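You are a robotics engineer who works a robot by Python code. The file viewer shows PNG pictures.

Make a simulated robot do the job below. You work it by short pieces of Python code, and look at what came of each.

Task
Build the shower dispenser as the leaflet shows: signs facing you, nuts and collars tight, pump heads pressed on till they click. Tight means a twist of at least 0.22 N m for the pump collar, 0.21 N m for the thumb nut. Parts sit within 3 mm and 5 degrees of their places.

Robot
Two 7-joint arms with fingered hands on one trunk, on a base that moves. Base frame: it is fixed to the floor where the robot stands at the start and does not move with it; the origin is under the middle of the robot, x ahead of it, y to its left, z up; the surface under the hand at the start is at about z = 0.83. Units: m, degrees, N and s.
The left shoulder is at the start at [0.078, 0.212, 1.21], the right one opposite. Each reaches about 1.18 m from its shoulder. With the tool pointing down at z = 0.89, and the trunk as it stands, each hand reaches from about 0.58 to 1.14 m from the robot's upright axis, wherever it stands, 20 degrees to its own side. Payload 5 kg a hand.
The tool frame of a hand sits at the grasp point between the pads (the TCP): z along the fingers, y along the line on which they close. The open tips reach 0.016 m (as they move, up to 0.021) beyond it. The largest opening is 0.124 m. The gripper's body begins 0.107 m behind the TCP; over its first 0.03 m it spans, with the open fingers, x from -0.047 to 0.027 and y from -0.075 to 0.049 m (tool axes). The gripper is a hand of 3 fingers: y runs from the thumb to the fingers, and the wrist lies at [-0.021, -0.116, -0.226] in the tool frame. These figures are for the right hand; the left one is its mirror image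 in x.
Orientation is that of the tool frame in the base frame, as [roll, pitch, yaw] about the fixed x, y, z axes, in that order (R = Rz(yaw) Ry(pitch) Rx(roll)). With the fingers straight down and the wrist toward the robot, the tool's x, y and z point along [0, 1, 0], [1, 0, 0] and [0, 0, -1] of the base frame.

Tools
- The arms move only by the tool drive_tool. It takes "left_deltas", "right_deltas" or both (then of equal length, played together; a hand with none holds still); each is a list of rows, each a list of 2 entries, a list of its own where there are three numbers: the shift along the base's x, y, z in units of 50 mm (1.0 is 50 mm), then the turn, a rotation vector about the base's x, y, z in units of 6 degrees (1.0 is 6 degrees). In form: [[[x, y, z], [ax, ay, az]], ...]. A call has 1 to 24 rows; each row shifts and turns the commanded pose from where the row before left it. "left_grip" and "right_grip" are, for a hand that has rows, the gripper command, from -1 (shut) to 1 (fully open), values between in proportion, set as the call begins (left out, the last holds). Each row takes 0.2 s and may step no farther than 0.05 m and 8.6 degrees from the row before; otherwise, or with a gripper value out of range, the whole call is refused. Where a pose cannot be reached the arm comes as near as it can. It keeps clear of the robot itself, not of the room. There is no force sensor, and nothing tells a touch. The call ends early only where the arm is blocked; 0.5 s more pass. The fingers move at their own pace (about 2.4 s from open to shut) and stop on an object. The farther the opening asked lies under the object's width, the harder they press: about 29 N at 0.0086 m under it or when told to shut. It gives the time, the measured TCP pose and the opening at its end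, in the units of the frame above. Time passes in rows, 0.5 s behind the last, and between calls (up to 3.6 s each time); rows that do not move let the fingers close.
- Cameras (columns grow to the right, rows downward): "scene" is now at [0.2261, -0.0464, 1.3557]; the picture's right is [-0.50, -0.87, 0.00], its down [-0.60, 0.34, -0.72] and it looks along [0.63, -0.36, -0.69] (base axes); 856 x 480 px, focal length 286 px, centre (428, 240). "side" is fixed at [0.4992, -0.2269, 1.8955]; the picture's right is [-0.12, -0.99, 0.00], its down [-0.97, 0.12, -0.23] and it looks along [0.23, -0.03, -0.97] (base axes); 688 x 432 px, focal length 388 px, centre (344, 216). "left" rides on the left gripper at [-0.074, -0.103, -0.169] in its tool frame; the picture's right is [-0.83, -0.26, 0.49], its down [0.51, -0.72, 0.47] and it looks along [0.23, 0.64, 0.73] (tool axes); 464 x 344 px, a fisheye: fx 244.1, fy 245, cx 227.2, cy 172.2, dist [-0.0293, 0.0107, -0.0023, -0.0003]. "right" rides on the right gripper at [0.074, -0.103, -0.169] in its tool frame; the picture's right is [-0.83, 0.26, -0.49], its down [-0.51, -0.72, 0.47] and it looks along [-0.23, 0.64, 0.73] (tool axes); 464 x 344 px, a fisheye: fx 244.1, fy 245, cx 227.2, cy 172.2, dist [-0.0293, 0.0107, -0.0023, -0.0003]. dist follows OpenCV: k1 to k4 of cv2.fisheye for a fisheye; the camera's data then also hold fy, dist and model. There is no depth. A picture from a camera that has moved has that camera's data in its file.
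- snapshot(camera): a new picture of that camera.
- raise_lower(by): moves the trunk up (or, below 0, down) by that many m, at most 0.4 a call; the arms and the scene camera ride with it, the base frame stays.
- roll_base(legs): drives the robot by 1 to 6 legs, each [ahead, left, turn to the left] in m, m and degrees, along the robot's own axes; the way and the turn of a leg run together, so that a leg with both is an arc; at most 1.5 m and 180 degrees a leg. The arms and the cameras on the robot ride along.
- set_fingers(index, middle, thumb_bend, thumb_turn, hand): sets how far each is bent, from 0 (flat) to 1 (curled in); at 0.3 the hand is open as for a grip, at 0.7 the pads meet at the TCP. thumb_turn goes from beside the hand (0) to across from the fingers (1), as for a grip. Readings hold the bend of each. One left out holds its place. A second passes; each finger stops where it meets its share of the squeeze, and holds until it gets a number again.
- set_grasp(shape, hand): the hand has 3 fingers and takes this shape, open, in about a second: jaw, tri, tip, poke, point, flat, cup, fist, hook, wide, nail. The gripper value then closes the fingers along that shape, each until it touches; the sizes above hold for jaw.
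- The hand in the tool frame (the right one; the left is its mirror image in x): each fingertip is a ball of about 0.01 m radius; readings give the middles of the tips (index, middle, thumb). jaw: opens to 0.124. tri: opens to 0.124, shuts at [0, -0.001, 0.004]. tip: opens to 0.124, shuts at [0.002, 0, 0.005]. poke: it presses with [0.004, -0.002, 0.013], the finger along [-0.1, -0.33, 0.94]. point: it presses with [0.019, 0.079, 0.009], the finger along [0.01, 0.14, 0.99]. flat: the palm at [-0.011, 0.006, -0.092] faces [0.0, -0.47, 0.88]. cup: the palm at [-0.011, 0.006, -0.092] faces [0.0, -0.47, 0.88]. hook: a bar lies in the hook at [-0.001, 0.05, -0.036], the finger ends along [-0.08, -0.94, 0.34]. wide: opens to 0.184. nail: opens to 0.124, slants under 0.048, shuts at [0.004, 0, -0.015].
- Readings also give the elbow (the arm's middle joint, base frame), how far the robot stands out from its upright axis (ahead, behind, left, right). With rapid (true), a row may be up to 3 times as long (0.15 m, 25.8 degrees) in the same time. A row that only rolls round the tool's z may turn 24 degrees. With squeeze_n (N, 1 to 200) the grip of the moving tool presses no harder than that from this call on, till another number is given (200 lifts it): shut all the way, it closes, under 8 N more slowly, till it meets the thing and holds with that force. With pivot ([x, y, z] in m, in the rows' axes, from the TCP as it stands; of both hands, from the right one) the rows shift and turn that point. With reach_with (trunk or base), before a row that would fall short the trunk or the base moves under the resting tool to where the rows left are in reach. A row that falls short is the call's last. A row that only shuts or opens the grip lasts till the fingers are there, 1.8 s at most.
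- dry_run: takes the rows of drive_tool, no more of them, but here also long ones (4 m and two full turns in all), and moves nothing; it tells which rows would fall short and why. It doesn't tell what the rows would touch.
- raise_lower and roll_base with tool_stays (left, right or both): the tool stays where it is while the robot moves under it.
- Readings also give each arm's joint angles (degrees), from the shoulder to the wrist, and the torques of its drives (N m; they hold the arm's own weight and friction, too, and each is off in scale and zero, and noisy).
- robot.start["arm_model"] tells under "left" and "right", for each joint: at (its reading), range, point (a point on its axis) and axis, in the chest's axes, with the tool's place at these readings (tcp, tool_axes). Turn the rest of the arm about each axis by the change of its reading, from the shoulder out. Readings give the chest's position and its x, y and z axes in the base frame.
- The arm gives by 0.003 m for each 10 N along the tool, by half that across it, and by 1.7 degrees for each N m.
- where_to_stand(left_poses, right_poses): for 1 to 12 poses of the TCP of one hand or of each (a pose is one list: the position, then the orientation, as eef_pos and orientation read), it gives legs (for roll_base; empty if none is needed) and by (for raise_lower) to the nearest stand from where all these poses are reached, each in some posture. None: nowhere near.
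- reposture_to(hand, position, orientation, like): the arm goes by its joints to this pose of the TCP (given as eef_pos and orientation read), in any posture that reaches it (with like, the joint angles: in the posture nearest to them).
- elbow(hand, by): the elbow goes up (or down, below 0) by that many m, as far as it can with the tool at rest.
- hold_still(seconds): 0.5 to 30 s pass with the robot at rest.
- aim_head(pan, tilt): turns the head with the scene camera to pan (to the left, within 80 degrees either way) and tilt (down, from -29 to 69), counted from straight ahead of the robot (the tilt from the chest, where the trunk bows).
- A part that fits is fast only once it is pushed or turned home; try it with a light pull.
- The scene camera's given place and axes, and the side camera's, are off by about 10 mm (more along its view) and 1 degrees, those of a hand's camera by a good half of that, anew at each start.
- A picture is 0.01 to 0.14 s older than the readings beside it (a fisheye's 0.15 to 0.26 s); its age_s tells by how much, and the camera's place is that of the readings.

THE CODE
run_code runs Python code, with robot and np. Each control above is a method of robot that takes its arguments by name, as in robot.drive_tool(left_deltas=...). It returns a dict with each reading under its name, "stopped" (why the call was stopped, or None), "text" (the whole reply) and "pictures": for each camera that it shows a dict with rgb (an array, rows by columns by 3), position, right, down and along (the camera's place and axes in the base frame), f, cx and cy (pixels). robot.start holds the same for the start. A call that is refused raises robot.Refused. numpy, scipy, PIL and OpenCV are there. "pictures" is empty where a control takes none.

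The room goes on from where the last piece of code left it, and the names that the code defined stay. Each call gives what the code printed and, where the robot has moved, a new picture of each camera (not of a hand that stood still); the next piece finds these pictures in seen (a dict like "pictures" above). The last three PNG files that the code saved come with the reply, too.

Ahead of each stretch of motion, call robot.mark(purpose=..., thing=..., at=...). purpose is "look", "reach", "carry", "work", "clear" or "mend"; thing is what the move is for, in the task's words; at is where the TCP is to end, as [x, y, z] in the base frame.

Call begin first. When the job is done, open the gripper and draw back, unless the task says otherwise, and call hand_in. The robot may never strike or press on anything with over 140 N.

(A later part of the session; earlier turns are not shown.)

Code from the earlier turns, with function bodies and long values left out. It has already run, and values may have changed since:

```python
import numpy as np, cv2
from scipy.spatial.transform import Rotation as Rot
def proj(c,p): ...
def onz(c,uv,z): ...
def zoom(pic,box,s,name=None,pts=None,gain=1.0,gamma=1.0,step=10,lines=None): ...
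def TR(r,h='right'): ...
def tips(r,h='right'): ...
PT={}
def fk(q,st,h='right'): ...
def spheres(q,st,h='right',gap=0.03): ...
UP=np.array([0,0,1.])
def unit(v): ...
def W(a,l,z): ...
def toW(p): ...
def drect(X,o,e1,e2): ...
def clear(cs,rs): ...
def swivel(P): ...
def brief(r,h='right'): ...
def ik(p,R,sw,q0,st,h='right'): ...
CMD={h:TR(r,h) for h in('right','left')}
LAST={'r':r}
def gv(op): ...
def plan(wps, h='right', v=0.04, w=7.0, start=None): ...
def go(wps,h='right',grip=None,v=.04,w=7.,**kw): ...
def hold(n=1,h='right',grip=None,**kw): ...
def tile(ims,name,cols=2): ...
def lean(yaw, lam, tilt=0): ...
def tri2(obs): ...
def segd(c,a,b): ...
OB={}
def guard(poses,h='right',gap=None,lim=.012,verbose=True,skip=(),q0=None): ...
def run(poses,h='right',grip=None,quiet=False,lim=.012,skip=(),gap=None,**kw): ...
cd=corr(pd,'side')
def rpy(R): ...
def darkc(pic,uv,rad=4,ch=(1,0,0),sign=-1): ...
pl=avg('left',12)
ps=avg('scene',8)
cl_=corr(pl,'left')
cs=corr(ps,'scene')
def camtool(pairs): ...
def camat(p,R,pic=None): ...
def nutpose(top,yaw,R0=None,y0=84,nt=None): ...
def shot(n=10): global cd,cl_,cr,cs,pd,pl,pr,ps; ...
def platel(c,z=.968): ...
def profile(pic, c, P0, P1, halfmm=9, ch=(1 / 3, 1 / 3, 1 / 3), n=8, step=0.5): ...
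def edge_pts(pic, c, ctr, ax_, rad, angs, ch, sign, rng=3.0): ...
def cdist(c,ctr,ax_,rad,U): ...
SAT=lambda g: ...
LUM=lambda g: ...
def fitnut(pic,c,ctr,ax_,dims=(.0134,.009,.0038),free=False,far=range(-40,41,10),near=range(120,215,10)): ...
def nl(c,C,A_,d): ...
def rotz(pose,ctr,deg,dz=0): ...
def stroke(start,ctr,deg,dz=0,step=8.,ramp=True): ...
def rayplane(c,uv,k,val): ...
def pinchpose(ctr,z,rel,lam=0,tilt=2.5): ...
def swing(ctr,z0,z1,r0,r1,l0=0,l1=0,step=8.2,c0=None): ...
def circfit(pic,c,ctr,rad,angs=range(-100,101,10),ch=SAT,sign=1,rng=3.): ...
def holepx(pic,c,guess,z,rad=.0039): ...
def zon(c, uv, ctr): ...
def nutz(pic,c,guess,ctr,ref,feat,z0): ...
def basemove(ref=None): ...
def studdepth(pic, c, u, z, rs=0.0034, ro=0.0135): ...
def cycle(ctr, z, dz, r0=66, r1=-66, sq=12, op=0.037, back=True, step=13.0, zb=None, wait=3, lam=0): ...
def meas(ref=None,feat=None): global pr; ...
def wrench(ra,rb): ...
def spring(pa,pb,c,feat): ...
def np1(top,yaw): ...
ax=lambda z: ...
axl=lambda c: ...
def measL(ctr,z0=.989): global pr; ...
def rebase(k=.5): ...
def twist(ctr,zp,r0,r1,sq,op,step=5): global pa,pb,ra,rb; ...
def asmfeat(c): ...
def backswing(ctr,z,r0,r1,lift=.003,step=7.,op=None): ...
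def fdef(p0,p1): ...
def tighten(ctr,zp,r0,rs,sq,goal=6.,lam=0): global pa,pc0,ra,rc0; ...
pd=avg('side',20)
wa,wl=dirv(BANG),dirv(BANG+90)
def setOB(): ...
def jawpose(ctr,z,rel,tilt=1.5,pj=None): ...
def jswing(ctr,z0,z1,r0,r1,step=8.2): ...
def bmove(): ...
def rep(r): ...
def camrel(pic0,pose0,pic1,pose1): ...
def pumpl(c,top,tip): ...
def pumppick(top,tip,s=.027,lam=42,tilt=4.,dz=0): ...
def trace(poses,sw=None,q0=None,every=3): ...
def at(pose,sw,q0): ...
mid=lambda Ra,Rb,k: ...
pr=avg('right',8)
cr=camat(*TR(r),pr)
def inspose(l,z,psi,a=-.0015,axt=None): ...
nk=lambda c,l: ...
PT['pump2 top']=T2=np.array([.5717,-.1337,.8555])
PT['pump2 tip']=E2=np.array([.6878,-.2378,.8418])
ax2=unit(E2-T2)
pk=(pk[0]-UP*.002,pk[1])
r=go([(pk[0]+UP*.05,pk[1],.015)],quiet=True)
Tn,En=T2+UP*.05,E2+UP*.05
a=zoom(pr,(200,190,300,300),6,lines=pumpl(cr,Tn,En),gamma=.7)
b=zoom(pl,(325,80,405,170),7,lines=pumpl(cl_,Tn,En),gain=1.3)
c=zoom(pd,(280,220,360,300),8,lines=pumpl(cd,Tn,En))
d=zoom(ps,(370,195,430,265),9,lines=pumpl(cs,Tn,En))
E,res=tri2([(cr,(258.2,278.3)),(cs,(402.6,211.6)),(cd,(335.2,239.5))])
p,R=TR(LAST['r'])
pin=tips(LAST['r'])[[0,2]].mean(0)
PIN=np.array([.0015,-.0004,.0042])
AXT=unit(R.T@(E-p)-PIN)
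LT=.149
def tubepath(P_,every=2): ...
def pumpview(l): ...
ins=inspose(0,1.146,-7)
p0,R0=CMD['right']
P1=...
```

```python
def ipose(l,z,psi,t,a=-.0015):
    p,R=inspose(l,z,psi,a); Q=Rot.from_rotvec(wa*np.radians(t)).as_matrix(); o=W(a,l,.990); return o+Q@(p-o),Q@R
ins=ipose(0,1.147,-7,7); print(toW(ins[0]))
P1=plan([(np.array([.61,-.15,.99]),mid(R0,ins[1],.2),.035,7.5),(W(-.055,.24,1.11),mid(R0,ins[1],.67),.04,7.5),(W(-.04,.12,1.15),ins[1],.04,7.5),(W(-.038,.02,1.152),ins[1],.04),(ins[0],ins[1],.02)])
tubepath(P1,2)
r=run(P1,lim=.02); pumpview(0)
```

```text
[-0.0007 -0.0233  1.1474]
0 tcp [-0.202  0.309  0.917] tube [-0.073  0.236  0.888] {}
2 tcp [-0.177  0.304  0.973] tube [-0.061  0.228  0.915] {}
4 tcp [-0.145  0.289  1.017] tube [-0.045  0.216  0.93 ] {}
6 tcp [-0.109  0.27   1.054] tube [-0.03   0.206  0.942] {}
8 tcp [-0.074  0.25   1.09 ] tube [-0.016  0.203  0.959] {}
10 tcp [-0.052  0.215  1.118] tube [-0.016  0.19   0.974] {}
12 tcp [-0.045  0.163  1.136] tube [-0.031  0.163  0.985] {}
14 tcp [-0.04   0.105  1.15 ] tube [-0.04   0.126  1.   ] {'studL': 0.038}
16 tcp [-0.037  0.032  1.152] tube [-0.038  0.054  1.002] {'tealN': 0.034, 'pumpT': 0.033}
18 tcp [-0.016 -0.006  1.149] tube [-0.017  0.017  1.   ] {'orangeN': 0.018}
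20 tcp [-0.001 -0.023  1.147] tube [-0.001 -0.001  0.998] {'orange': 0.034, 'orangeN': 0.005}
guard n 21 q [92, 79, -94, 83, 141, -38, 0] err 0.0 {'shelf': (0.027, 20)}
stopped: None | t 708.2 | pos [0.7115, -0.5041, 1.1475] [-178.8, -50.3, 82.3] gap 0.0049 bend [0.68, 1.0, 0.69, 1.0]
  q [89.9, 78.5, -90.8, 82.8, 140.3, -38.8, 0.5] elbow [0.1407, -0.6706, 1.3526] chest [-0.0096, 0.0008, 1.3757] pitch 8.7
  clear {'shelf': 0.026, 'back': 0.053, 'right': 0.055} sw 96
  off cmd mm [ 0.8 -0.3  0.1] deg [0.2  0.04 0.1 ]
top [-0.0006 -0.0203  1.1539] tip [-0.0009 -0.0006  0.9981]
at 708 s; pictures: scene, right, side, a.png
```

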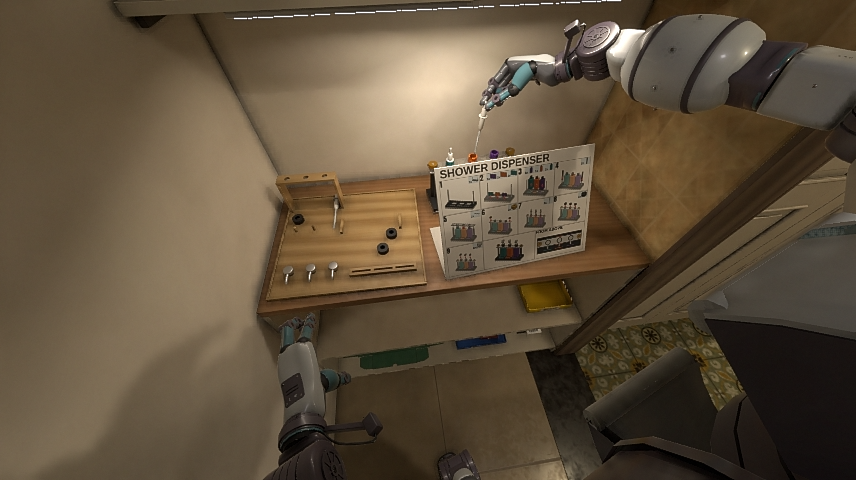

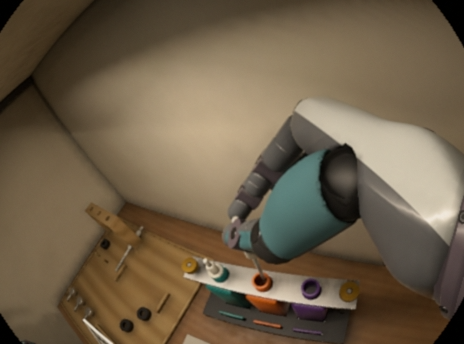

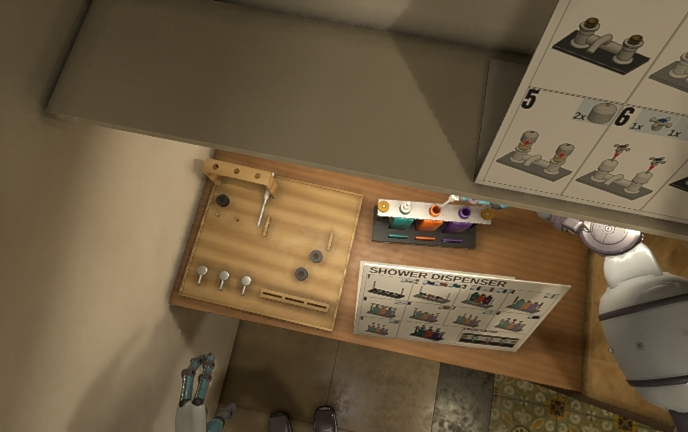

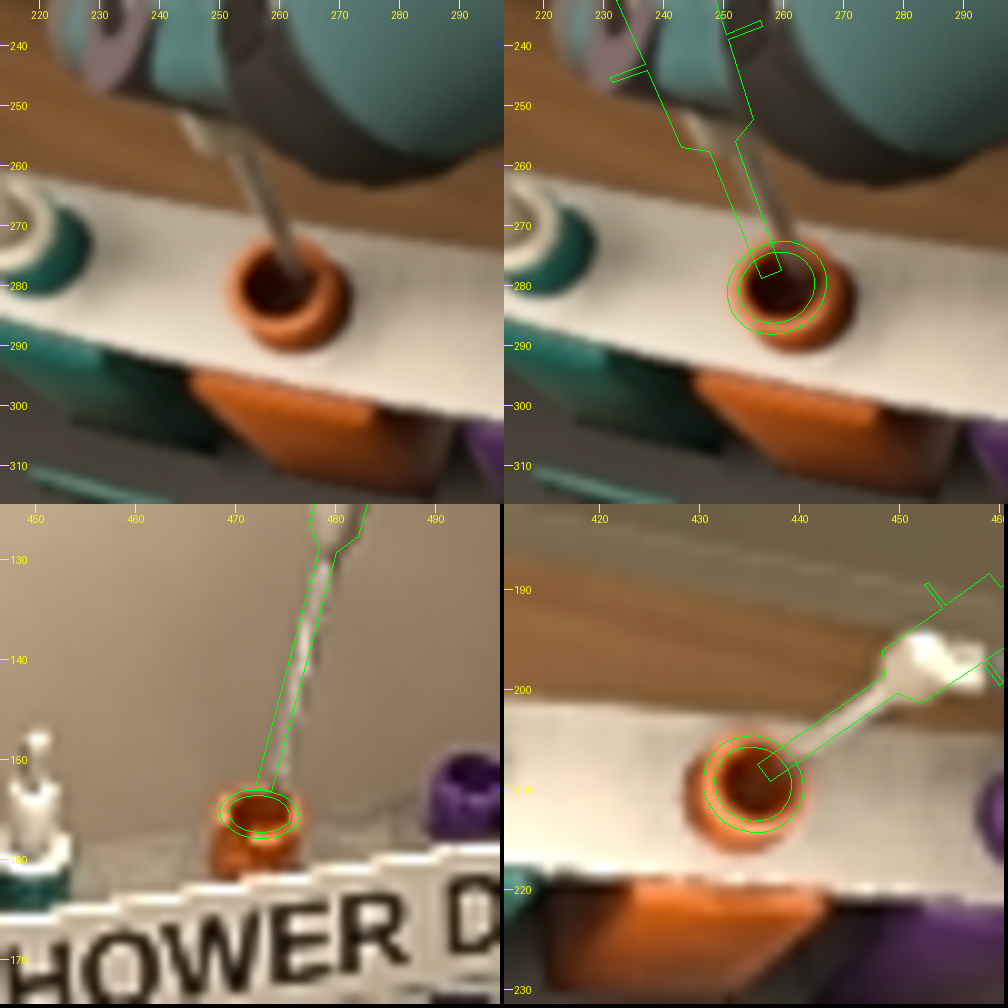

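```python
E,res=tri2([(cr,(262.8,277.2)),(cs,(474.7,152.6)),(cd,(438.6,208.0))]); print(toW(E),res)
p,R=TR(LAST['r']); AXT=unit(R.T@(E-p)-PIN); print(AXT,np.linalg.norm(R.T@(E-p)-PIN))
print(toW(onz(cr,(259.3,280.5),.99)))
P1=plan([ipose(-.0005,1.144,-7,6.5)+(.004,),ipose(-.0005,1.125,-7,4)+(.012,),ipose(-.0005,1.10,-7,0)+(.016,),ipose(-.0005,1.067,-7,0)+(.016,)])
tubepath(P1[:4],1)
r=run(P1,lim=.018,quiet=True); rep(r); pumpview(0)
```

```text
[ 0.0016 -0.0064  0.997 ] [array([-0.1,  0.4]), array([-0.3, -0. ]), array([ 0.3, -0.3])]
[-0.7125  0.0353  0.7008] 0.1495320222298502
[-0.0015 -0.0006  0.99  ]
0 tcp [-0.001 -0.023  1.146] tube [-0.    -0.005  0.996] {'orange': 0.032, 'orangeN': 0.004}
1 tcp [-0.001 -0.02   1.14 ] tube [-0.001 -0.001  0.99 ] {'orange': 0.026, 'orangeN': -0.003}
2 tcp [-0.001 -0.016  1.13 ] tube [-0.002  0.     0.979] {'orange': 0.016, 'orangeN': -0.011}
3 tcp [-0.001 -0.01   1.117] tube [-0.002  0.     0.966] {'orange': 0.002, 'orangeN': -0.011}
gap 0.0049 tips [[2.9, 10.2, 4.6], [-12.2, -4.4, -71.1], [-0.1, -11.1, 3.9]] off [0.6 0.2 0.7] [0.19 0.12 0.11] [1.11, 1.01, 0.15] None
top [-0.0009 -0.0002  1.0758] tip [-0.0013  0.0002  0.9188]
at 710 s; pictures: scene, right, side, a.png
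```

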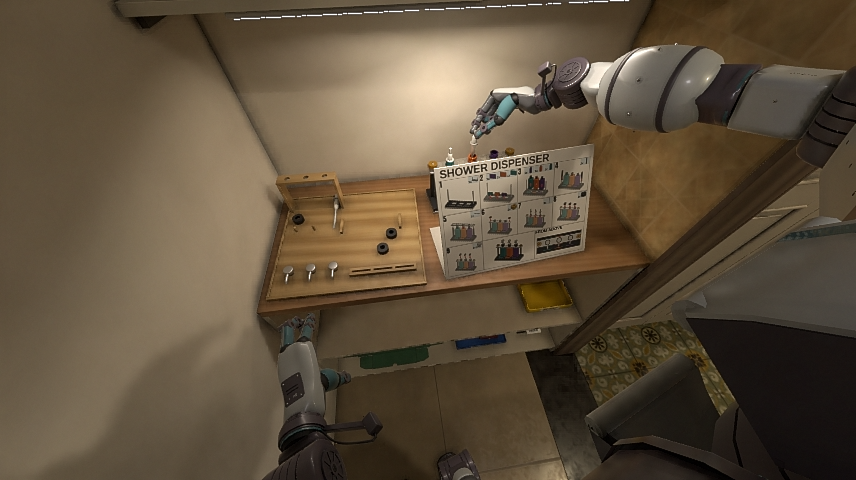

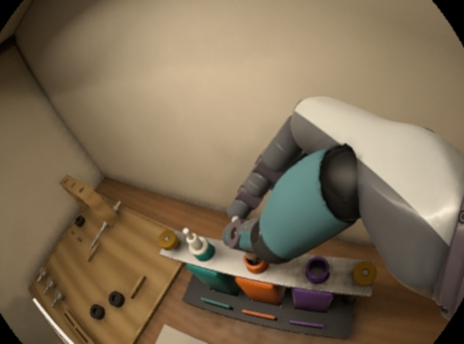

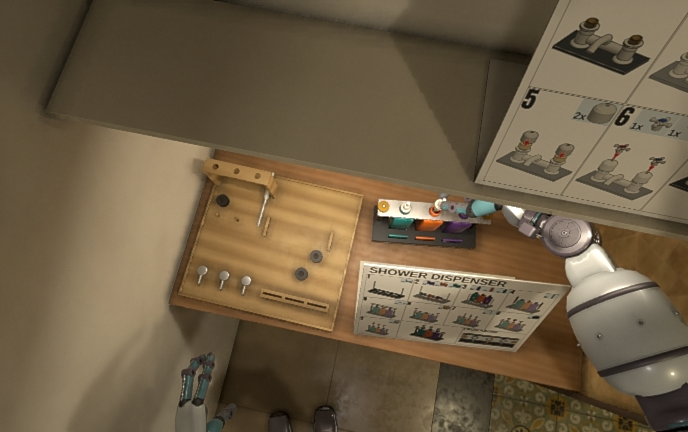

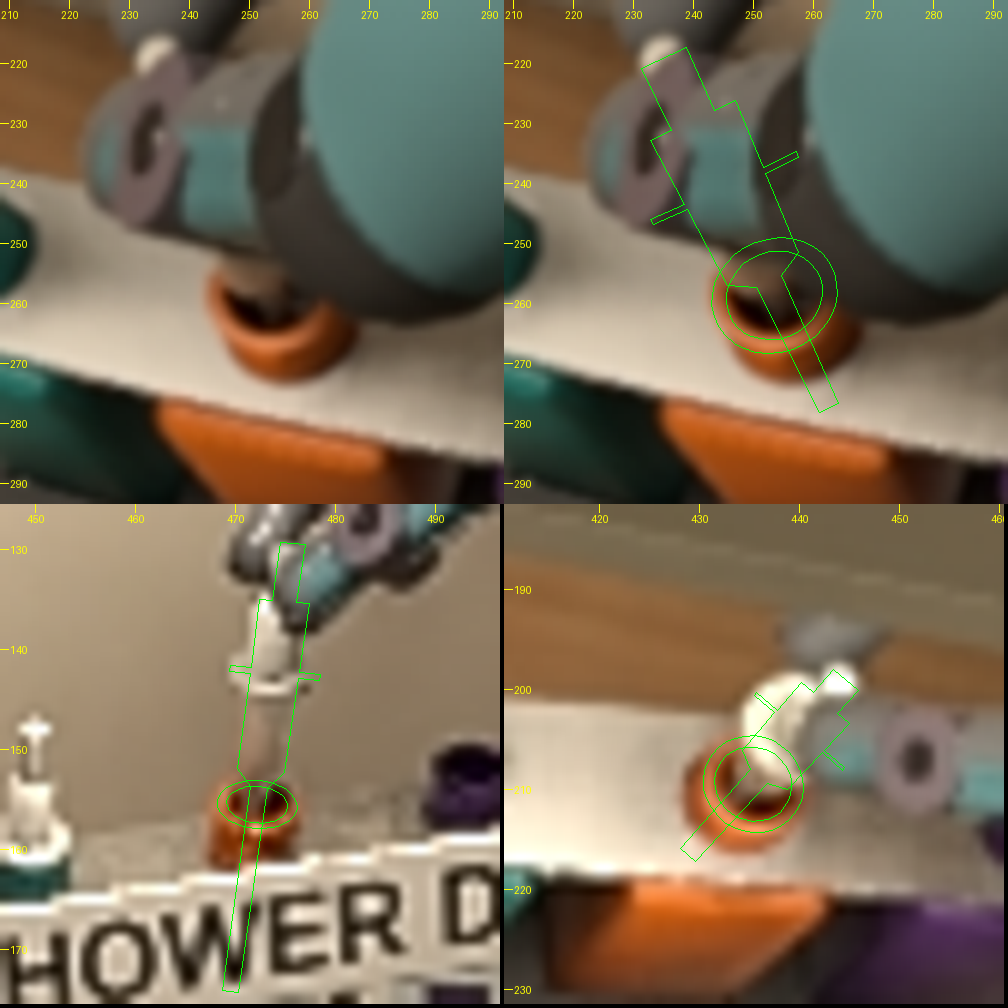

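```python
s=ipose(-.0005,1.024,-7,0)
r=go([(s[0],s[1],.012)],lim=.015,quiet=True); rep(r)
robot.mark(purpose='clear',thing='pump',at=(s[0]+UP*.03).tolist())
r=hold(1,grip=gv(.026),quiet=True); rep(r); pumpview(0)
OB['pumpO']=(W(-.0015,0,.99),W(-.0015,0,1.032),.007)
def at2(pose,sw,q0,th=.045):
    st=LAST['r']; q,e,es=ik(pose[0],pose[1],sw,q0,st); cs_,rs_=spheres(q,st); d=dict(clear(cs_,rs_))
    for k,(a_,b_,r_) in OB.items(): d[k]=(segd(cs_,a_,b_)-rs_-r_).min()
    return '%s e%.0f %s'%(np.round(q).astype(int),e,{k:round(float(v),3) for k,v in d.items() if v<th})
T1,E1=PT['pump1 top'],PT['pump1 tip']; ax1=unit(E1-T1); g1=T1+ax1*.088; g1[2]=.851
qn=[88,32,-118,98,6,-58,56.]
for lam in (20,32): print('first',lam,[at2((g1,lean(69.6,lam,5)),sw,qn) for sw in (100,112)])
for th in (70,90):
    print('A end',th,at2((np.array([.69,-.10,.851]),lean(th+90,10,5)),105,[88,32,-118,98,30,-58,-50.]))
    print('A pick',th,at2((np.array([.70,-.04,.853]),lean(th-90,44,5)),105,[88,32,-118,98,6,-58,100.]))
for th in (-110,-130,-150):
    print('B end',th,at2((np.array([.72,-.04,.851]),lean(th+90,0,5)),105,[88,32,-118,98,6,-58,120.]))
    print('B pick',th,at2((np.array([.69,-.08,.853]),lean(th+90,-44,5)),105,[88,32,-118,98,6,-58,120.]))
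for psi in (-15,0,15):
    print('B ins',psi,[at2((W(0,-.072,z),lean(psi,41,5)),98,[95,58,-103,101,45,-64,82.]) for z in (1.13,1.008)])
```

```text
gap 0.0049 tips [[2.9, 10.2, 4.6], [-12.2, -4.4, -71.1], [-0.1, -11.1, 3.9]] off [ 2.2 -0.1 -0.7] [0.28 0.11 0.01] [1.07, 1.0, 0.24] None
gap 0.0256 tips [[2.3, 21.8, 5.7], [-11.9, -5.1, -58.5], [0.2, -22.7, 2.8]] off [ 2.1 -0.3 -0.7] [0.19 0.12 0.11] [0.98, 0.96, 0.22] None
top [ 0.0007 -0.0004  1.0314] tip [0.0002 0.     0.8744]
first 20 ["[  83   30 -103   72  -94   20  148] e0 {'leaf': -0.022, 'rackF': 0.016, 'rackR': 0.015}", "[  90   28 -117   72  -85   12  148] e0 {'leaf': -0.002, 'rackF': 0.016, 'rackR': 0.015}"]
first 32 ["[  82   31 -105   79   38  -18    7] e0 {'leaf': -0.035, 'rackF': 0.038, 'rackR': 0.036}", "[  89   29 -118   79   24  -14   31] e0 {'leaf': -0.017, 'rackF': 0.038, 'rackR': 0.036}"]
A end 70 [  85   21 -107   52  131  -88 -140] e0 {'leaf': 0.022}
A pick 70 [  85    4 -116   71   44 -104   84] e0 {'left': 0.011, 'top': 0.041}
A end 90 [  84   15 -108   45  123  -98 -156] e0 {}
A pick 90 [  85   10 -117   84   31  -96   78] e0 {'top': 0.041}
B end -110 [  89   24 -115   94   33  -72  113] e0 {}
B pick -110 [  78   45 -113  103  -13  -40  157] e0 {'leaf': 0.016, 'top': 0.041}
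B end -130 [  89   19 -115   88   42  -84  126] e0 {}
B pick -130 [  80   39 -117  106   -5  -65  167] e0 {'leaf': 0.041, 'top': 0.041}
B end -150 [  88   13 -114   80   53  -93  138] e0 {}
B pick -150 [  81   30 -118  104    7  -86  172] e28 {'top': 0.037}
B ins -15 ["[ 103   65 -104  103   33  -86   48] e0 {'shelf': 0.018}", "[ 86  63 -96  99  24 -82  53] e0 {'leaf': 0.031, 'pumpO': 0.023}"]
B ins 0 ["[ 105   71 -106  108   31  -72   40] e0 {'shelf': 0.037}", "[ 83  68 -94 103  20 -69  45] e0 {'leaf': -0.008, 'pumpO': 0.019}"]
B ins 15 ['[ 107   76 -109  110   32  -57   29] e0 {}', "[ 78  74 -89 105  19 -54  35] e0 {'leaf': -0.004, 'pumpO': 0.02}"]
at 713 s; pictures: scene, right, side, a.png
```

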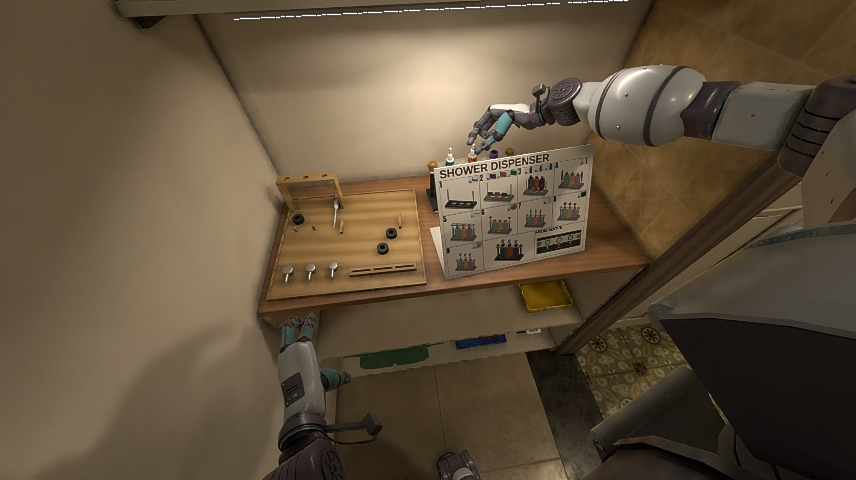

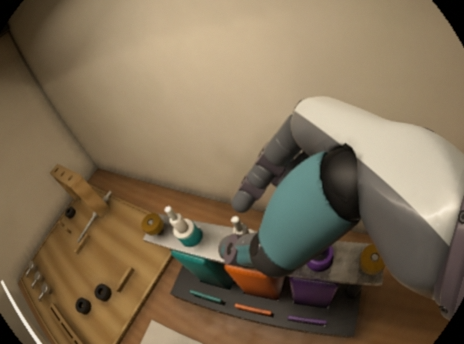

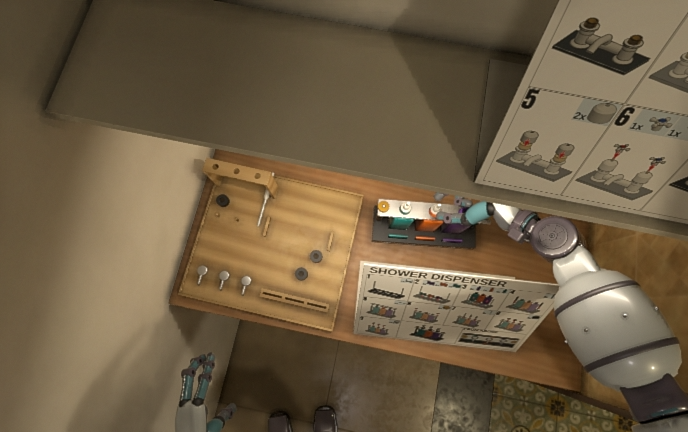

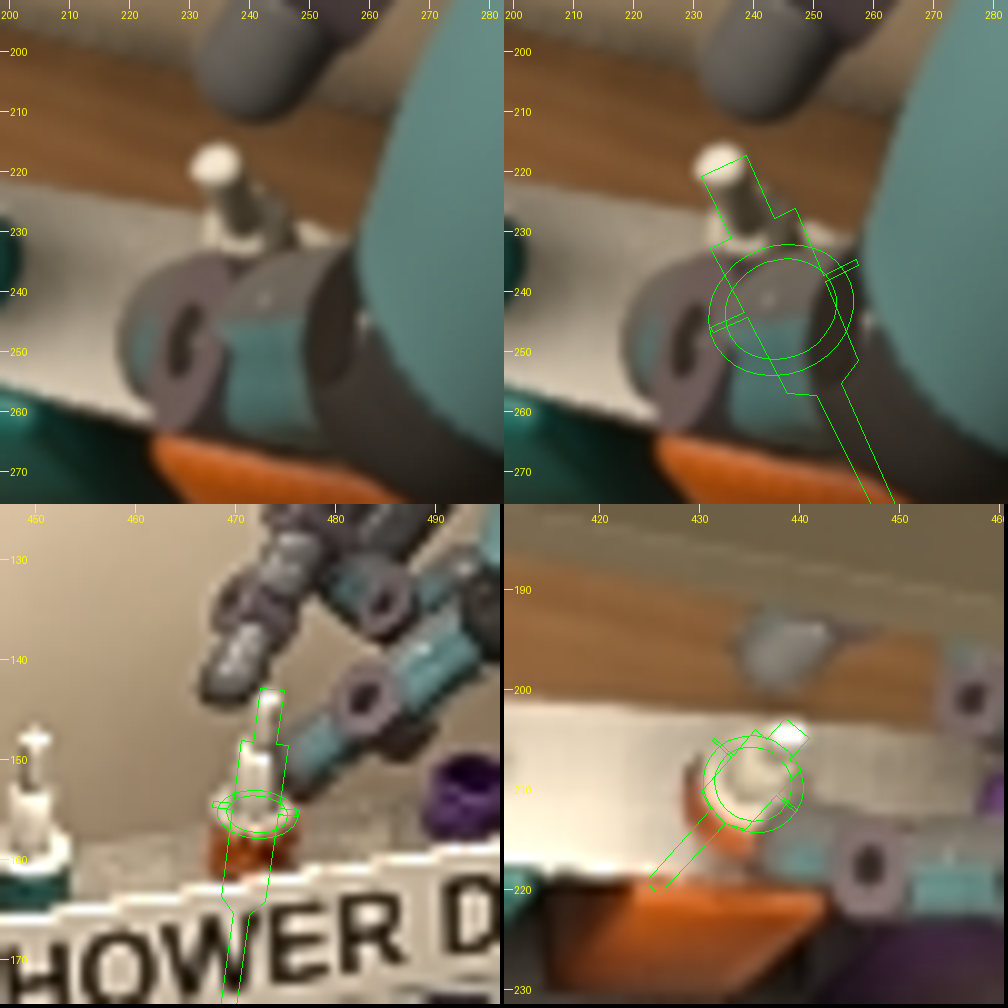

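```python
T1,E1=np.array([.9098,-.0816,.8550]),np.array([.7625,-.0268,.8414]); ax1=unit(E1-T1)
for s_ in (.088,.10):
  g1=T1+ax1*s_; g1[2]=.8545
  for psi in (69.6,60):
    for lam in (5,15,25):
      print(s_,psi,lam,[at2((g1,lean(psi,lam,5)),sw,qn,.03) for sw in (115,130)])
print(PT['leaf TL'],PT['leaf BL'],PT['leaf TR'])
```

```text
0.088 69.6 5 ["[  91   24 -118   61  -37   27  111] e0 {'leaf': 0.027, 'rackF': -0.013, 'rackB': 0.017, 'rackR': -0.011}", "[  97   19 -134   61   -9   24   94] e0 {'rackF': -0.013, 'rackB': 0.017, 'rackR': -0.011}"]
0.088 69.6 15 ["[  92   26 -120   69  -58   15  126] e0 {'leaf': 0.012, 'rackF': 0.006, 'rackR': 0.007}", "[  99   21 -135   69  -12   10   92] e0 {'rackF': 0.006, 'rackR': 0.007}"]
0.088 69.6 25 ["[  92   27 -121   76   61   -9    1] e0 {'leaf': -0.002, 'rackF': 0.024, 'rackR': 0.024}", "[  99   22 -136   76   -8   -4   82] e0 {'leaf': 0.024, 'rackF': 0.024, 'rackR': 0.024}"]
0.088 60 5 ["[  91   25 -119   66  -53   19  134] e0 {'leaf': 0.02, 'rackF': -0.011, 'rackB': 0.018, 'rackR': -0.009}", "[  98   20 -135   66  -17   14  109] e0 {'rackF': -0.011, 'rackB': 0.018, 'rackR': -0.009}"]
0.088 60 15 ["[ 102   18 -141   73   59    0   33] e0 {'rackF': 0.007, 'rackR': 0.009}", "[ 102   18 -141   73   30    0   62] e0 {'rackF': 0.007, 'rackR': 0.009}"]
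0.088 60 25 ["[  92   27 -121   78   33  -17   36] e0 {'leaf': 0.005, 'rackF': 0.025, 'rackR': 0.027}", "[ 100   21 -136   78   10  -13   71] e0 {'rackF': 0.025, 'rackR': 0.027}"]
0.1 69.6 5 ["[  91   25 -119   64  -39   25  114] e0 {'leaf': 0.024, 'rackF': -0.001, 'rackB': 0.029, 'rackR': 0.0}", "[  98   20 -134   64   -9   22   95] e0 {'rackF': -0.001, 'rackB': 0.029, 'rackR': 0.0}"]
0.1 69.6 15 ["[  92   27 -120   72  -63   14  132] e0 {'leaf': 0.009, 'rackF': 0.018, 'rackR': 0.018}", "[  99   22 -135   72  -14    8   94] e0 {'rackF': 0.018, 'rackR': 0.018}"]
0.1 69.6 25 ["[  92   28 -121   78   52  -10   10] e0 {'leaf': -0.003}", "[ 100   22 -136   78   -7   -5   81] e0 {'leaf': 0.024}"]
0.1 60 5 ["[  92   26 -119   68  -57   18  138] e0 {'leaf': 0.016, 'rackF': 0.0, 'rackR': 0.002}", "[  99   21 -135   68  -19   12  112] e0 {'rackF': 0.0, 'rackR': 0.002}"]
0.1 60 15 ["[  93   27 -121   75   74  -13    1] e0 {'leaf': 0.009, 'rackF': 0.019, 'rackR': 0.02}", "[ 100   21 -136   75   63   -4   24] e0 {'rackF': 0.019, 'rackR': 0.02}"]
0.1 60 25 ["[  93   27 -122   80   30  -19   40] e0 {'leaf': 0.006}", '[ 100   21 -137   80    9  -15   73] e0 {}']
[ 0.5953 -0.2857  1.0947] [ 0.4485 -0.2527  0.8331] [ 0.5005 -0.6966  1.0929]
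at 713 s; pictures: none, as the robot has not moved
```

```python
g1=T1+ax1*.09; g1[2]=.8545
for psi in (69.6,62):
    for lam in (33,40,48):
      print(psi,lam,[at2((g1,lean(psi,lam,5)),sw,qn,.04) for sw in (115,125,135)])
st=LAST['r']; ql=np.array(st['left_joint angles'],float); print(ql,st['left_elbow'],st['left_eef_pos'],st['left_orientation'],swivel(fk(ql,st,'left')[2]),clear(*spheres(ql,st,'left')))
def atl(pose,sw,q0,th=.06):
    q,e,es=ik(pose[0],pose[1],sw,q0,st,'left'); cs_,rs_=spheres(q,st,'left'); d=dict(clear(cs_,rs_))
    for k,(a_,b_,r_) in OB.items(): d[k]=(segd(cs_,a_,b_)-rs_-r_).min()
    return '%s e%.0f sw%.0f %s'%(np.round(q).astype(int),e,swivel(fk(q,st,'left')[2]),{k:round(float(v),3) for k,v in d.items() if v<th})
for psi,lam in ((-110,-30),(-110,-45),(70,30),(70,45)):
    print('left',psi,lam,[atl((g1,lean(psi,lam,5)),sw,ql) for sw in (None,0,30)])
```

```text
69.6 33 ["[  91   28 -122   80   15  -15   42] e0 {'leaf': -0.011, 'rackR': 0.038}", "[  97   24 -132   80   -4  -14   69] e0 {'leaf': 0.007, 'rackR': 0.038}", "[ 102   20 -142   80  -22  -15   95] e0 {'leaf': 0.026, 'rackR': 0.038}"]
69.6 40 ["[  91   28 -122   83   -2  -22   54] e0 {'leaf': -0.014}", "[  96   24 -132   83  -12  -22   72] e0 {'leaf': 0.003}", "[ 101   19 -142   83  -20  -24   89] e0 {'leaf': 0.022}"]
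69.6 48 ["[  89   28 -123   84  -13  -30   59] e0 {'leaf': -0.01, 'top': 0.04}", "[  95   24 -133   84  -17  -32   72] e0 {'leaf': 0.003, 'top': 0.04}", "[ 100   19 -142   84  -20  -34   84] e0 {'leaf': 0.02, 'top': 0.04}"]
62 33 ["[  92   27 -122   82   13  -23   49] e0 {'leaf': 0.001}", "[  97   23 -132   82    4  -22   67] e0 {'leaf': 0.019}", "[ 102   18 -142   82   -6  -22   85] e0 {'leaf': 0.038}"]
62 40 ["[  91   26 -123   84    2  -30   55] e0 {'leaf': 0.004}", "[  96   22 -133   84   -3  -30   69] e0 {'leaf': 0.02}", "[ 101   18 -142   84   -7  -31   83] e0 {'leaf': 0.038}"]
62 48 ["[  90   25 -124   85   -7  -38   58] e0 {'leaf': 0.006, 'top': 0.04}", "[  95   21 -133   85   -8  -39   69] e0 {'leaf': 0.024, 'top': 0.04}", "[ 100   17 -142   85   -9  -40   80] e0 {'top': 0.04}"]
[-34.2 -14.5  -9.5 141.   -3.4 -32.5   3.6] [-0.2768, 0.0859, 1.0095] [0.3783, 0.0737, 0.914] [150.9, 17.1, 94.7] 37.84210403885976 {'leaf': np.float64(0.3558587687250928), 'shelf': np.float64(0.5455040309519567), 'left': np.float64(0.16090512815181857), 'back': np.float64(0.6233395723027694), 'right': np.float64(0.7842140161746378), 'top': np.float64(0.22425558253737085)}
left -110 -30 ["[  62   16  -59   56   95  -54 -103] e0 sw-57 {'left': -0.091, 'top': 0.051, 'rackF': 0.035, 'rackR': 0.033}", "[  49   -5   -6   56   48  -80 -113] e0 sw-0 {'left': -0.01, 'top': 0.051, 'rackF': 0.035, 'rackR': 0.033}", "[  53    8  -33   56   72  -67 -105] e0 sw-30 {'left': -0.034, 'top': 0.051, 'rackF': 0.035, 'rackR': 0.033}"]
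left -110 -45 ["[  64   24  -74   66  112  -32 -116] e0 sw-73 {'left': -0.143, 'top': 0.042, 'rackR': 0.053}", "[  41   -4   -6   66   53  -71 -122] e0 sw-0 {'left': -0.008, 'top': 0.042, 'rackR': 0.053}", "[  46   11  -32   66   75  -56 -114] e0 sw-30 {'left': -0.037, 'top': 0.042, 'rackR': 0.053}"]
left 70 30 ["[ 36 -23 -11  66 -58 -71 102] e0 sw17 {'top': 0.051, 'rackF': 0.047, 'rackR': 0.036}", "[ 38 -15 -24  66 -46 -79 108] e0 sw-0 {'top': 0.051, 'rackF': 0.047, 'rackR': 0.036}", "[ 48  -2 -48  66 -23 -88 122] e0 sw-30 {'top': 0.051, 'rackF': 0.047, 'rackR': 0.036}"]
left 70 45 ["[ 29 -23 -10  71 -64 -56 112] e0 sw20 {'top': 0.042, 'rackR': 0.046}", "[ 32 -12 -25  71 -52 -67 119] e0 sw-0 {'top': 0.042, 'rackR': 0.046}", "[ 43   1 -49  71 -32 -79 134] e0 sw-30 {'left': 0.056, 'top': 0.042, 'rackR': 0.046}"]
at 713 s; pictures: none, as the robot has not moved
```

```python
qB=[80,39,-117,106,-5,-65,160.]
for th in (-110,-120,-130):
    for P_ in ((.67,-.07),(.69,-.05)):
        print('pick',th,P_,[at2((np.array([*P_,.856]),lean(th+90,lam,5)),112,qB,.04) for lam in (-38,-46)])
for th in (-120,):
    for lam in (0,10,20):
        print('set',th,lam,[at2((np.array([.705,-.012,.854]),lean(th+90,lam,5)),sw,[88,32,-118,98,6,-58,120.],.05) for sw in (112,125)])
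for lam in (38,46):
  for psi in (-25,-18,-10):
    print('ins',lam,psi,[at2((W(0,-.072,z),lean(psi,lam+t,3)),sw,[95,58,-103,101,45,-64,82.],.04) for z,t,sw in ((1.128,6,100),(1.008,0,100))])
```

```text
pick -110 (0.67, -0.07) ["[  87   41 -124  107   -6  -47  157] e0 {'leaf': 0.04}", "[  84   43 -123  105  -19  -44  169] e0 {'leaf': 0.029}"]
pick -110 (0.69, -0.05) ["[  88   38 -123  104   -4  -47  157] e0 {'leaf': 0.028}", "[  85   40 -123  102  -17  -43  169] e0 {'leaf': 0.02}"]
pick -120 (0.67, -0.07) ['[  88   38 -125  108   -2  -59  163] e0 {}', '[  85   40 -125  107  -13  -57  172] e0 {}']
pick -120 (0.69, -0.05) ['[  88   35 -125  105    0  -58  162] e0 {}', "[  86   37 -125  104  -11  -56  172] e1 {'leaf': 0.035}"]
pick -130 (0.67, -0.07) ['[  88   34 -126  109    4  -70  168] e0 {}', '[  85   36 -125  108   -7  -68  172] e18 {}']
pick -130 (0.69, -0.05) ['[  89   31 -126  105    6  -69  168] e0 {}', '[  85   33 -125  105   -4  -67  172] e18 {}']
set -120 0 ['[  93   17 -122   92   42  -77  126] e0 {}', '[ 101   11 -133   92   49  -70  133] e0 {}']
set -120 10 ["[  93   12 -121   87   49  -83  117] e0 {'left': 0.037}", "[ 100    7 -132   87   57  -76  123] e0 {'left': 0.037}"]
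set -120 20 ["[  92    8 -121   80   53  -89  109] e0 {'left': 0.011}", "[  98    3 -132   80   63  -82  114] e0 {'left': 0.011}"]
ins 38 -25 ["[ 104   59 -106   97   36  -95   52] e0 {'shelf': 0.011}", "[  91   60 -101   94   32  -86   59] e0 {'pumpO': 0.022}"]
ins 38 -18 ["[ 105   62 -107  101   34  -90   48] e0 {'shelf': 0.015}", "[  90   62 -101   97   29  -81   55] e0 {'pumpO': 0.027}"]
ins 38 -10 ["[ 106   65 -108  104   32  -83   44] e0 {'shelf': 0.024}", "[  90   65 -100  100   27  -75   51] e0 {'leaf': 0.018, 'pumpO': 0.025}"]
ins 46 -25 ["[ 101   57 -105   96   31 -100   48] e0 {'shelf': 0.032}", "[  89   57 -101   92   28  -92   56] e0 {'pumpO': 0.013}"]
ins 46 -18 ["[ 102   60 -106  100   29  -95   45] e0 {'shelf': 0.035}", "[  88   59 -101   96   25  -88   53] e0 {'leaf': 0.034, 'pumpO': 0.018}"]
ins 46 -10 ['[ 102   63 -106  104   26  -89   42] e0 {}', "[  88   62 -100   99   22  -81   49] e0 {'leaf': 0.024, 'pumpO': 0.015}"]
at 713 s; pictures: none, as the robot has not moved
```

```python
g1=T1+ax1*.088; g1[2]=.8508; RG=lean(66,36,5); G0=(g1-RG@PIN,RG); print(G0[0])
hov=(G0[0]-RG[:,2]*.085+UP*.015,RG); p0,R0=CMD['right']
robot.mark(purpose='reach',thing='pump',at=G0[0].tolist())
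Rv=lean(35,20,5)
P1=plan([(p0+UP*.04,R0,.016),(W(-.008,.10,1.072),mid(R0,Rv,.3),.04,7.5),(np.array([.75,-.16,1.02]),Rv,.04,7.5),(hov[0],hov[1],.04,7.5)])
q=trace(P1,every=2); guard(P1); print(at2(hov,132,q,.08))
```

```text
[ 0.8265 -0.0505  0.8551]
0 [ 0.714 -0.485  1.031] [ 82  74 -93  81 141 -31  -6] e0 sw102 {}
2 [ 0.715 -0.483  1.06 ] [ 85  75 -93  83 137 -32  -1] e0 sw101 {}
4 [ 0.722 -0.429  1.069] [ 92  74 -98  90 120 -29   8] e0 sw100 {}
6 [ 0.73  -0.364  1.068] [  99   70 -105   96   96  -28   22] e0 sw100 {}
8 [ 0.736 -0.303  1.053] [ 102   64 -109  101   73  -30   35] e0 sw102 {}
10 [ 0.742 -0.241  1.039] [ 102   57 -109  104   55  -36   43] e0 sw102 {}
12 [ 0.748 -0.18   1.025] [ 101   49 -110  105   43  -44   45] e0 sw103 {}
14 [ 0.758 -0.124  0.996] [  99   43 -112  104   33  -42   42] e0 sw105 {}
16 [ 0.771 -0.069  0.961] [  95   38 -113  100   25  -36   37] e0 sw106 {}
18 [ 0.778 -0.036  0.939] [  93   34 -114   96   20  -31   34] e0 sw106 {'leaf': 0.044}
guard n 19 q [93, 34, -114, 96, 20, -31, 34] err 0.0 {'leaf': (0.037, 18)}
[ 110   23 -140   96    1  -28   75] e0 {}
at 713 s; pictures: none, as the robot has not moved
```

```python
r=run(P1,grip=gv(.021),lim=.02)
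q=np.array(r['right_joint angles'],float); q2,_,_=ik(*TR(r),133,q,r); dz=fk(q2,r)[2][3][2]-fk(q,r)[2][3][2]; print('elbow by',dz,fk(q2,r)[2][3])
r=robot.elbow(hand='right',by=float(round(dz,3))); LAST['r']=r; brief(r); print((TR(r)[0]-CMD['right'][0])*1000)
shot(8)
zoom(pr,(130,130,330,320),5,'a.png',step=20,lines=pumpl(cr,T1,E1),gamma=.8)
```

```text
guard n 19 q [93, 34, -114, 96, 20, -31, 34] err 0.0 {'leaf': (0.037, 18)}
stopped: None | t 717.6 | pos [0.7805, -0.0351, 0.9399] [173.9, 35.9, 152.0] gap 0.0214 bend [0.63, 0.93, 0.64, 1.0]
  q [94.2, 33.9, -114.4, 96.7, 19.6, -31.6, 34.9] elbow [0.4233, -0.4526, 1.3241] chest [-0.0087, -0.0003, 1.3746] pitch 8.9
  clear {'leaf': 0.044} sw 107
  off cmd mm [2.1 0.6 1.3] deg [-0.08 -0.02 -0.42]
elbow by 0.11715306236303147 [ 0.458  -0.3724  1.44  ]
stopped: None | t 719.2 | pos [0.7799, -0.0343, 0.9383] [173.7, 35.8, 152.0] gap 0.0214 bend [0.63, 0.93, 0.64, 1.0]
  q [110.7, 22.5, -140.7, 96.5, 0.3, -27.8, 75.8] elbow [0.4567, -0.3734, 1.4387] chest [-0.0097, -0.0006, 1.3749] pitch 8.7
  clear {'leaf': 0.091} sw 133
[ 1.4865  1.3504 -0.3029]
at 719 s; pictures: scene, right, side, a.png
```

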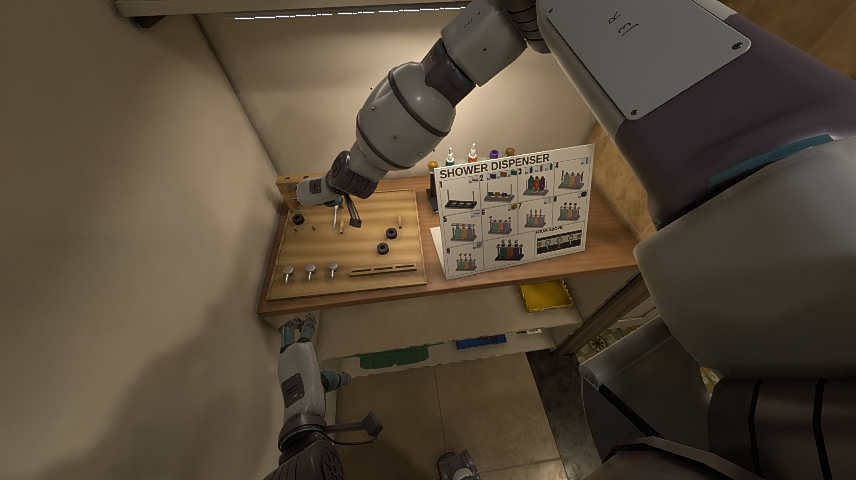

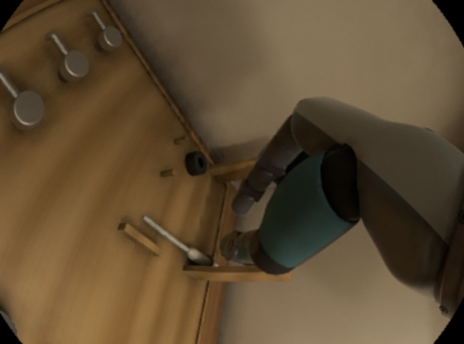

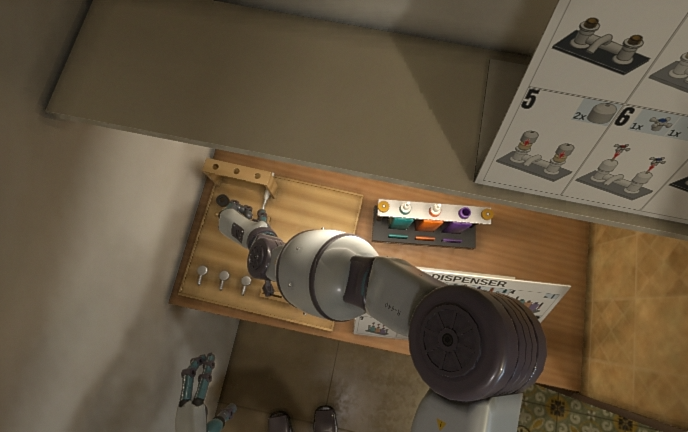

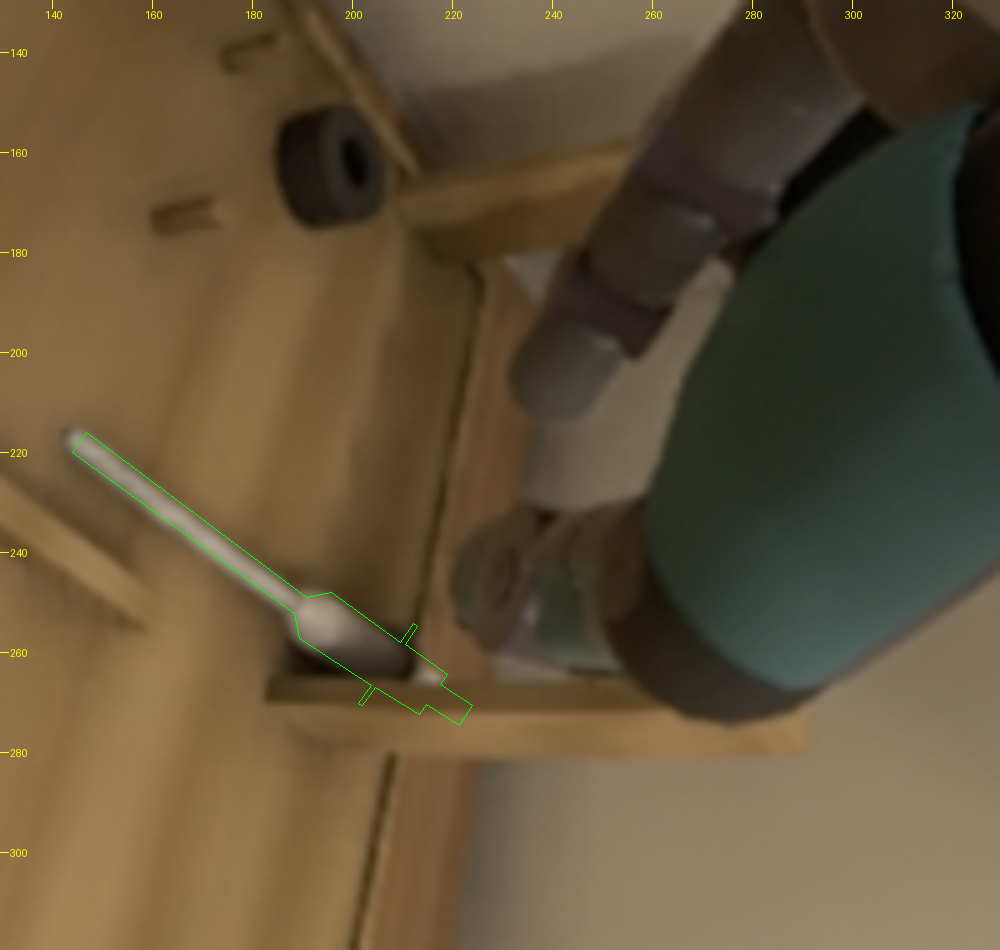

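```python
lat=np.cross(UP,-ax1*[1,1,0]); lat=unit(lat)
for uv in ((182.8,264.5),(182.8,270),(159,254.5)):
    q_=onz(cr,uv,.839 if uv[0]>170 else .851); print(q_.round(4),'s %.4f lat %.4f'%((q_-T1)@unit(ax1*[1,1,0]),(q_-T1)@lat))
rebase(.5)
s1=(G0[0]-RG[:,2]*.022,RG)
r=go([(s1[0],RG,.022)],lim=.015)
```

```text
[ 0.8344 -0.0713  0.839 ] s 0.0743 lat -0.0166
[ 0.8346 -0.0781  0.839 ] s 0.0717 lat -0.0229
[ 0.7766 -0.0625  0.851 ] s 0.1315 lat -0.0286
guard n 5 q [102, 22, -138, 86, -6, -23, 77] err 0.0 {'leaf': (0.033, 4)}
stopped: None | t 720.6 | pos [0.8134, -0.0484, 0.8726] [173.9, 35.8, 152.1] gap 0.0214 bend [0.63, 0.93, 0.64, 1.0]
  q [98.3, 25.3, -130.8, 86.0, 1.4, -23.5, 63.7] elbow [0.4541, -0.3932, 1.3458] chest [-0.0098, -0.0005, 1.375] pitch 8.7
  clear {'leaf': 0.02, 'top': 0.067} sw 123
  off cmd mm [-0.6 -1.7 -0.2] deg [-0.03  0.06 -0.32]
at 721 s; pictures: scene, right, side
```

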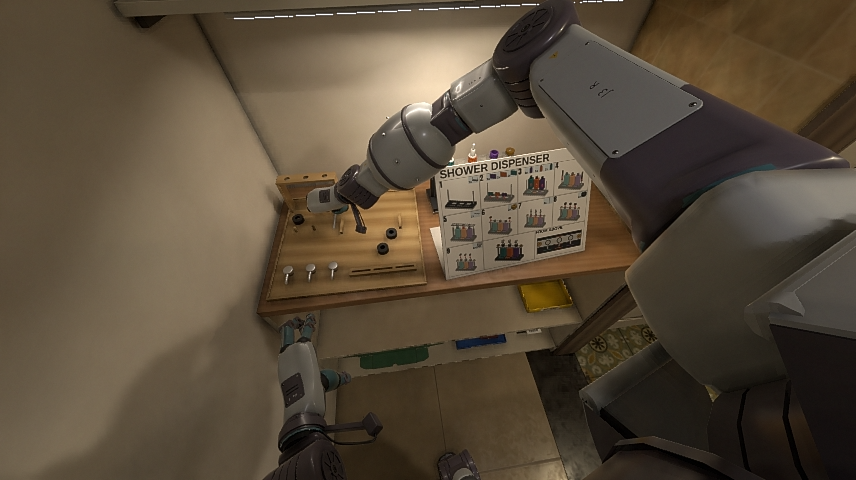

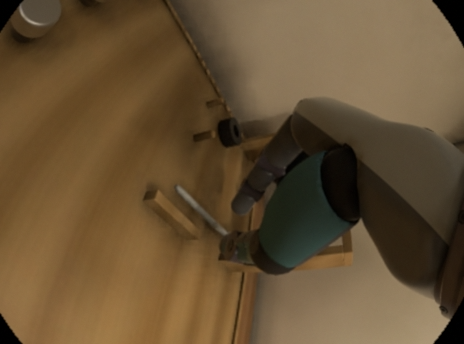

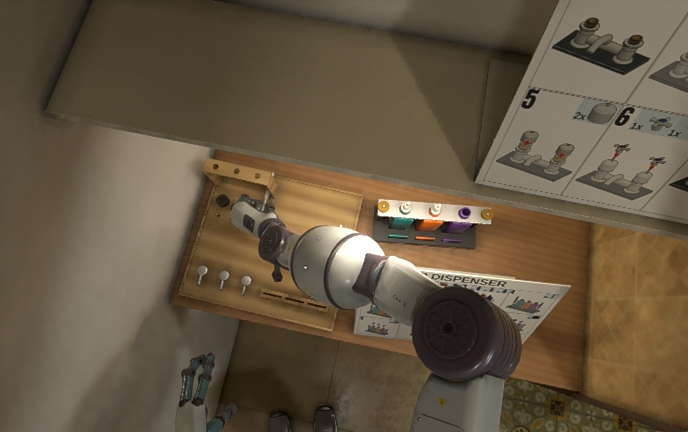

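```python
shot(8); r=LAST['r']; cs_,rs_=spheres(r['right_joint angles'],r)
def sphl(c,P_,rad):
    v=P_-np.array(c['position']); d=np.linalg.norm(v); v=v/d; e1=unit(np.cross(v,UP)); e2=np.cross(v,e1); t=np.linspace(0,2*np.pi,40)[:,None]
    return proj(c,P_-v*rad**2/d+rad*np.sqrt(1-(rad/d)**2)*(np.cos(t)*e1+np.sin(t)*e2))
dd=drect(cs_,PT['leaf TL'],PT['leaf TR']-PT['leaf TL'],PT['leaf BL']-PT['leaf TL'])-rs_; print(dd.round(3)[:9], (PT['leaf TL']-cs_[np.argmin(dd)]).round(3))
a=zoom(ps,(330,70,500,220),4,lines=[sphl(cs,cs_[i],rs_[i]) for i in range(8)],pts=[proj(cs,PT['leaf TL'])],step=20)
b=zoom(pl,(290,0,464,150),4,lines=[sphl(cl_,cs_[i],rs_[i]) for i in range(8)],pts=[proj(cl_,PT['leaf TL'])],step=20)
tile([a,b],'a.png')
q=np.array(r['right_joint angles'],float)
for psi,lam,tl in ((66,36,5),(63,34,3),(62,30,2),(60,32,2),(62,26,2)):
    R_=lean(psi,lam,tl); P_=(g1-R_@PIN,R_); print(psi,lam,tl,[at2(P_,sw,q,.045) for sw in (112,121)])
```

```text
[0.122 0.136 0.086 0.033 0.02  0.036 0.094 0.136 0.216] [ 0.002 -0.061 -0.068]
66 36 5 ["[  90   28 -119   82   10  -22   45] e0 {'leaf': -0.011, 'rackR': 0.041}", "[  95   25 -128   82    1  -21   61] e0 {'leaf': 0.004, 'rackR': 0.041}"]
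63 34 3 ["[  90   27 -119   81   19  -24   39] e0 {'leaf': 0.002, 'rackF': 0.041, 'rackR': 0.04}", "[  96   24 -128   81   12  -23   54] e0 {'leaf': 0.017, 'rackF': 0.041, 'rackR': 0.04}"]
62 30 2 ["[  91   27 -119   80   31  -23   31] e0 {'leaf': 0.008, 'rackF': 0.034, 'rackR': 0.036}", "[  96   24 -128   80   24  -20   46] e0 {'leaf': 0.023, 'rackF': 0.034, 'rackR': 0.036}"]
60 32 2 ["[  91   26 -119   81   25  -26   37] e0 {'leaf': 0.011, 'rackF': 0.037, 'rackR': 0.04}", "[  96   23 -128   81   19  -24   51] e0 {'leaf': 0.026, 'rackF': 0.037, 'rackR': 0.04}"]
62 26 2 ["[  91   27 -118   78   43  -20   22] e0 {'leaf': 0.009, 'rackF': 0.026, 'rackR': 0.029}", "[  96   24 -127   78   36  -16   37] e0 {'leaf': 0.025, 'rackF': 0.026, 'rackR': 0.029}"]
at 721 s; pictures: a.png
```

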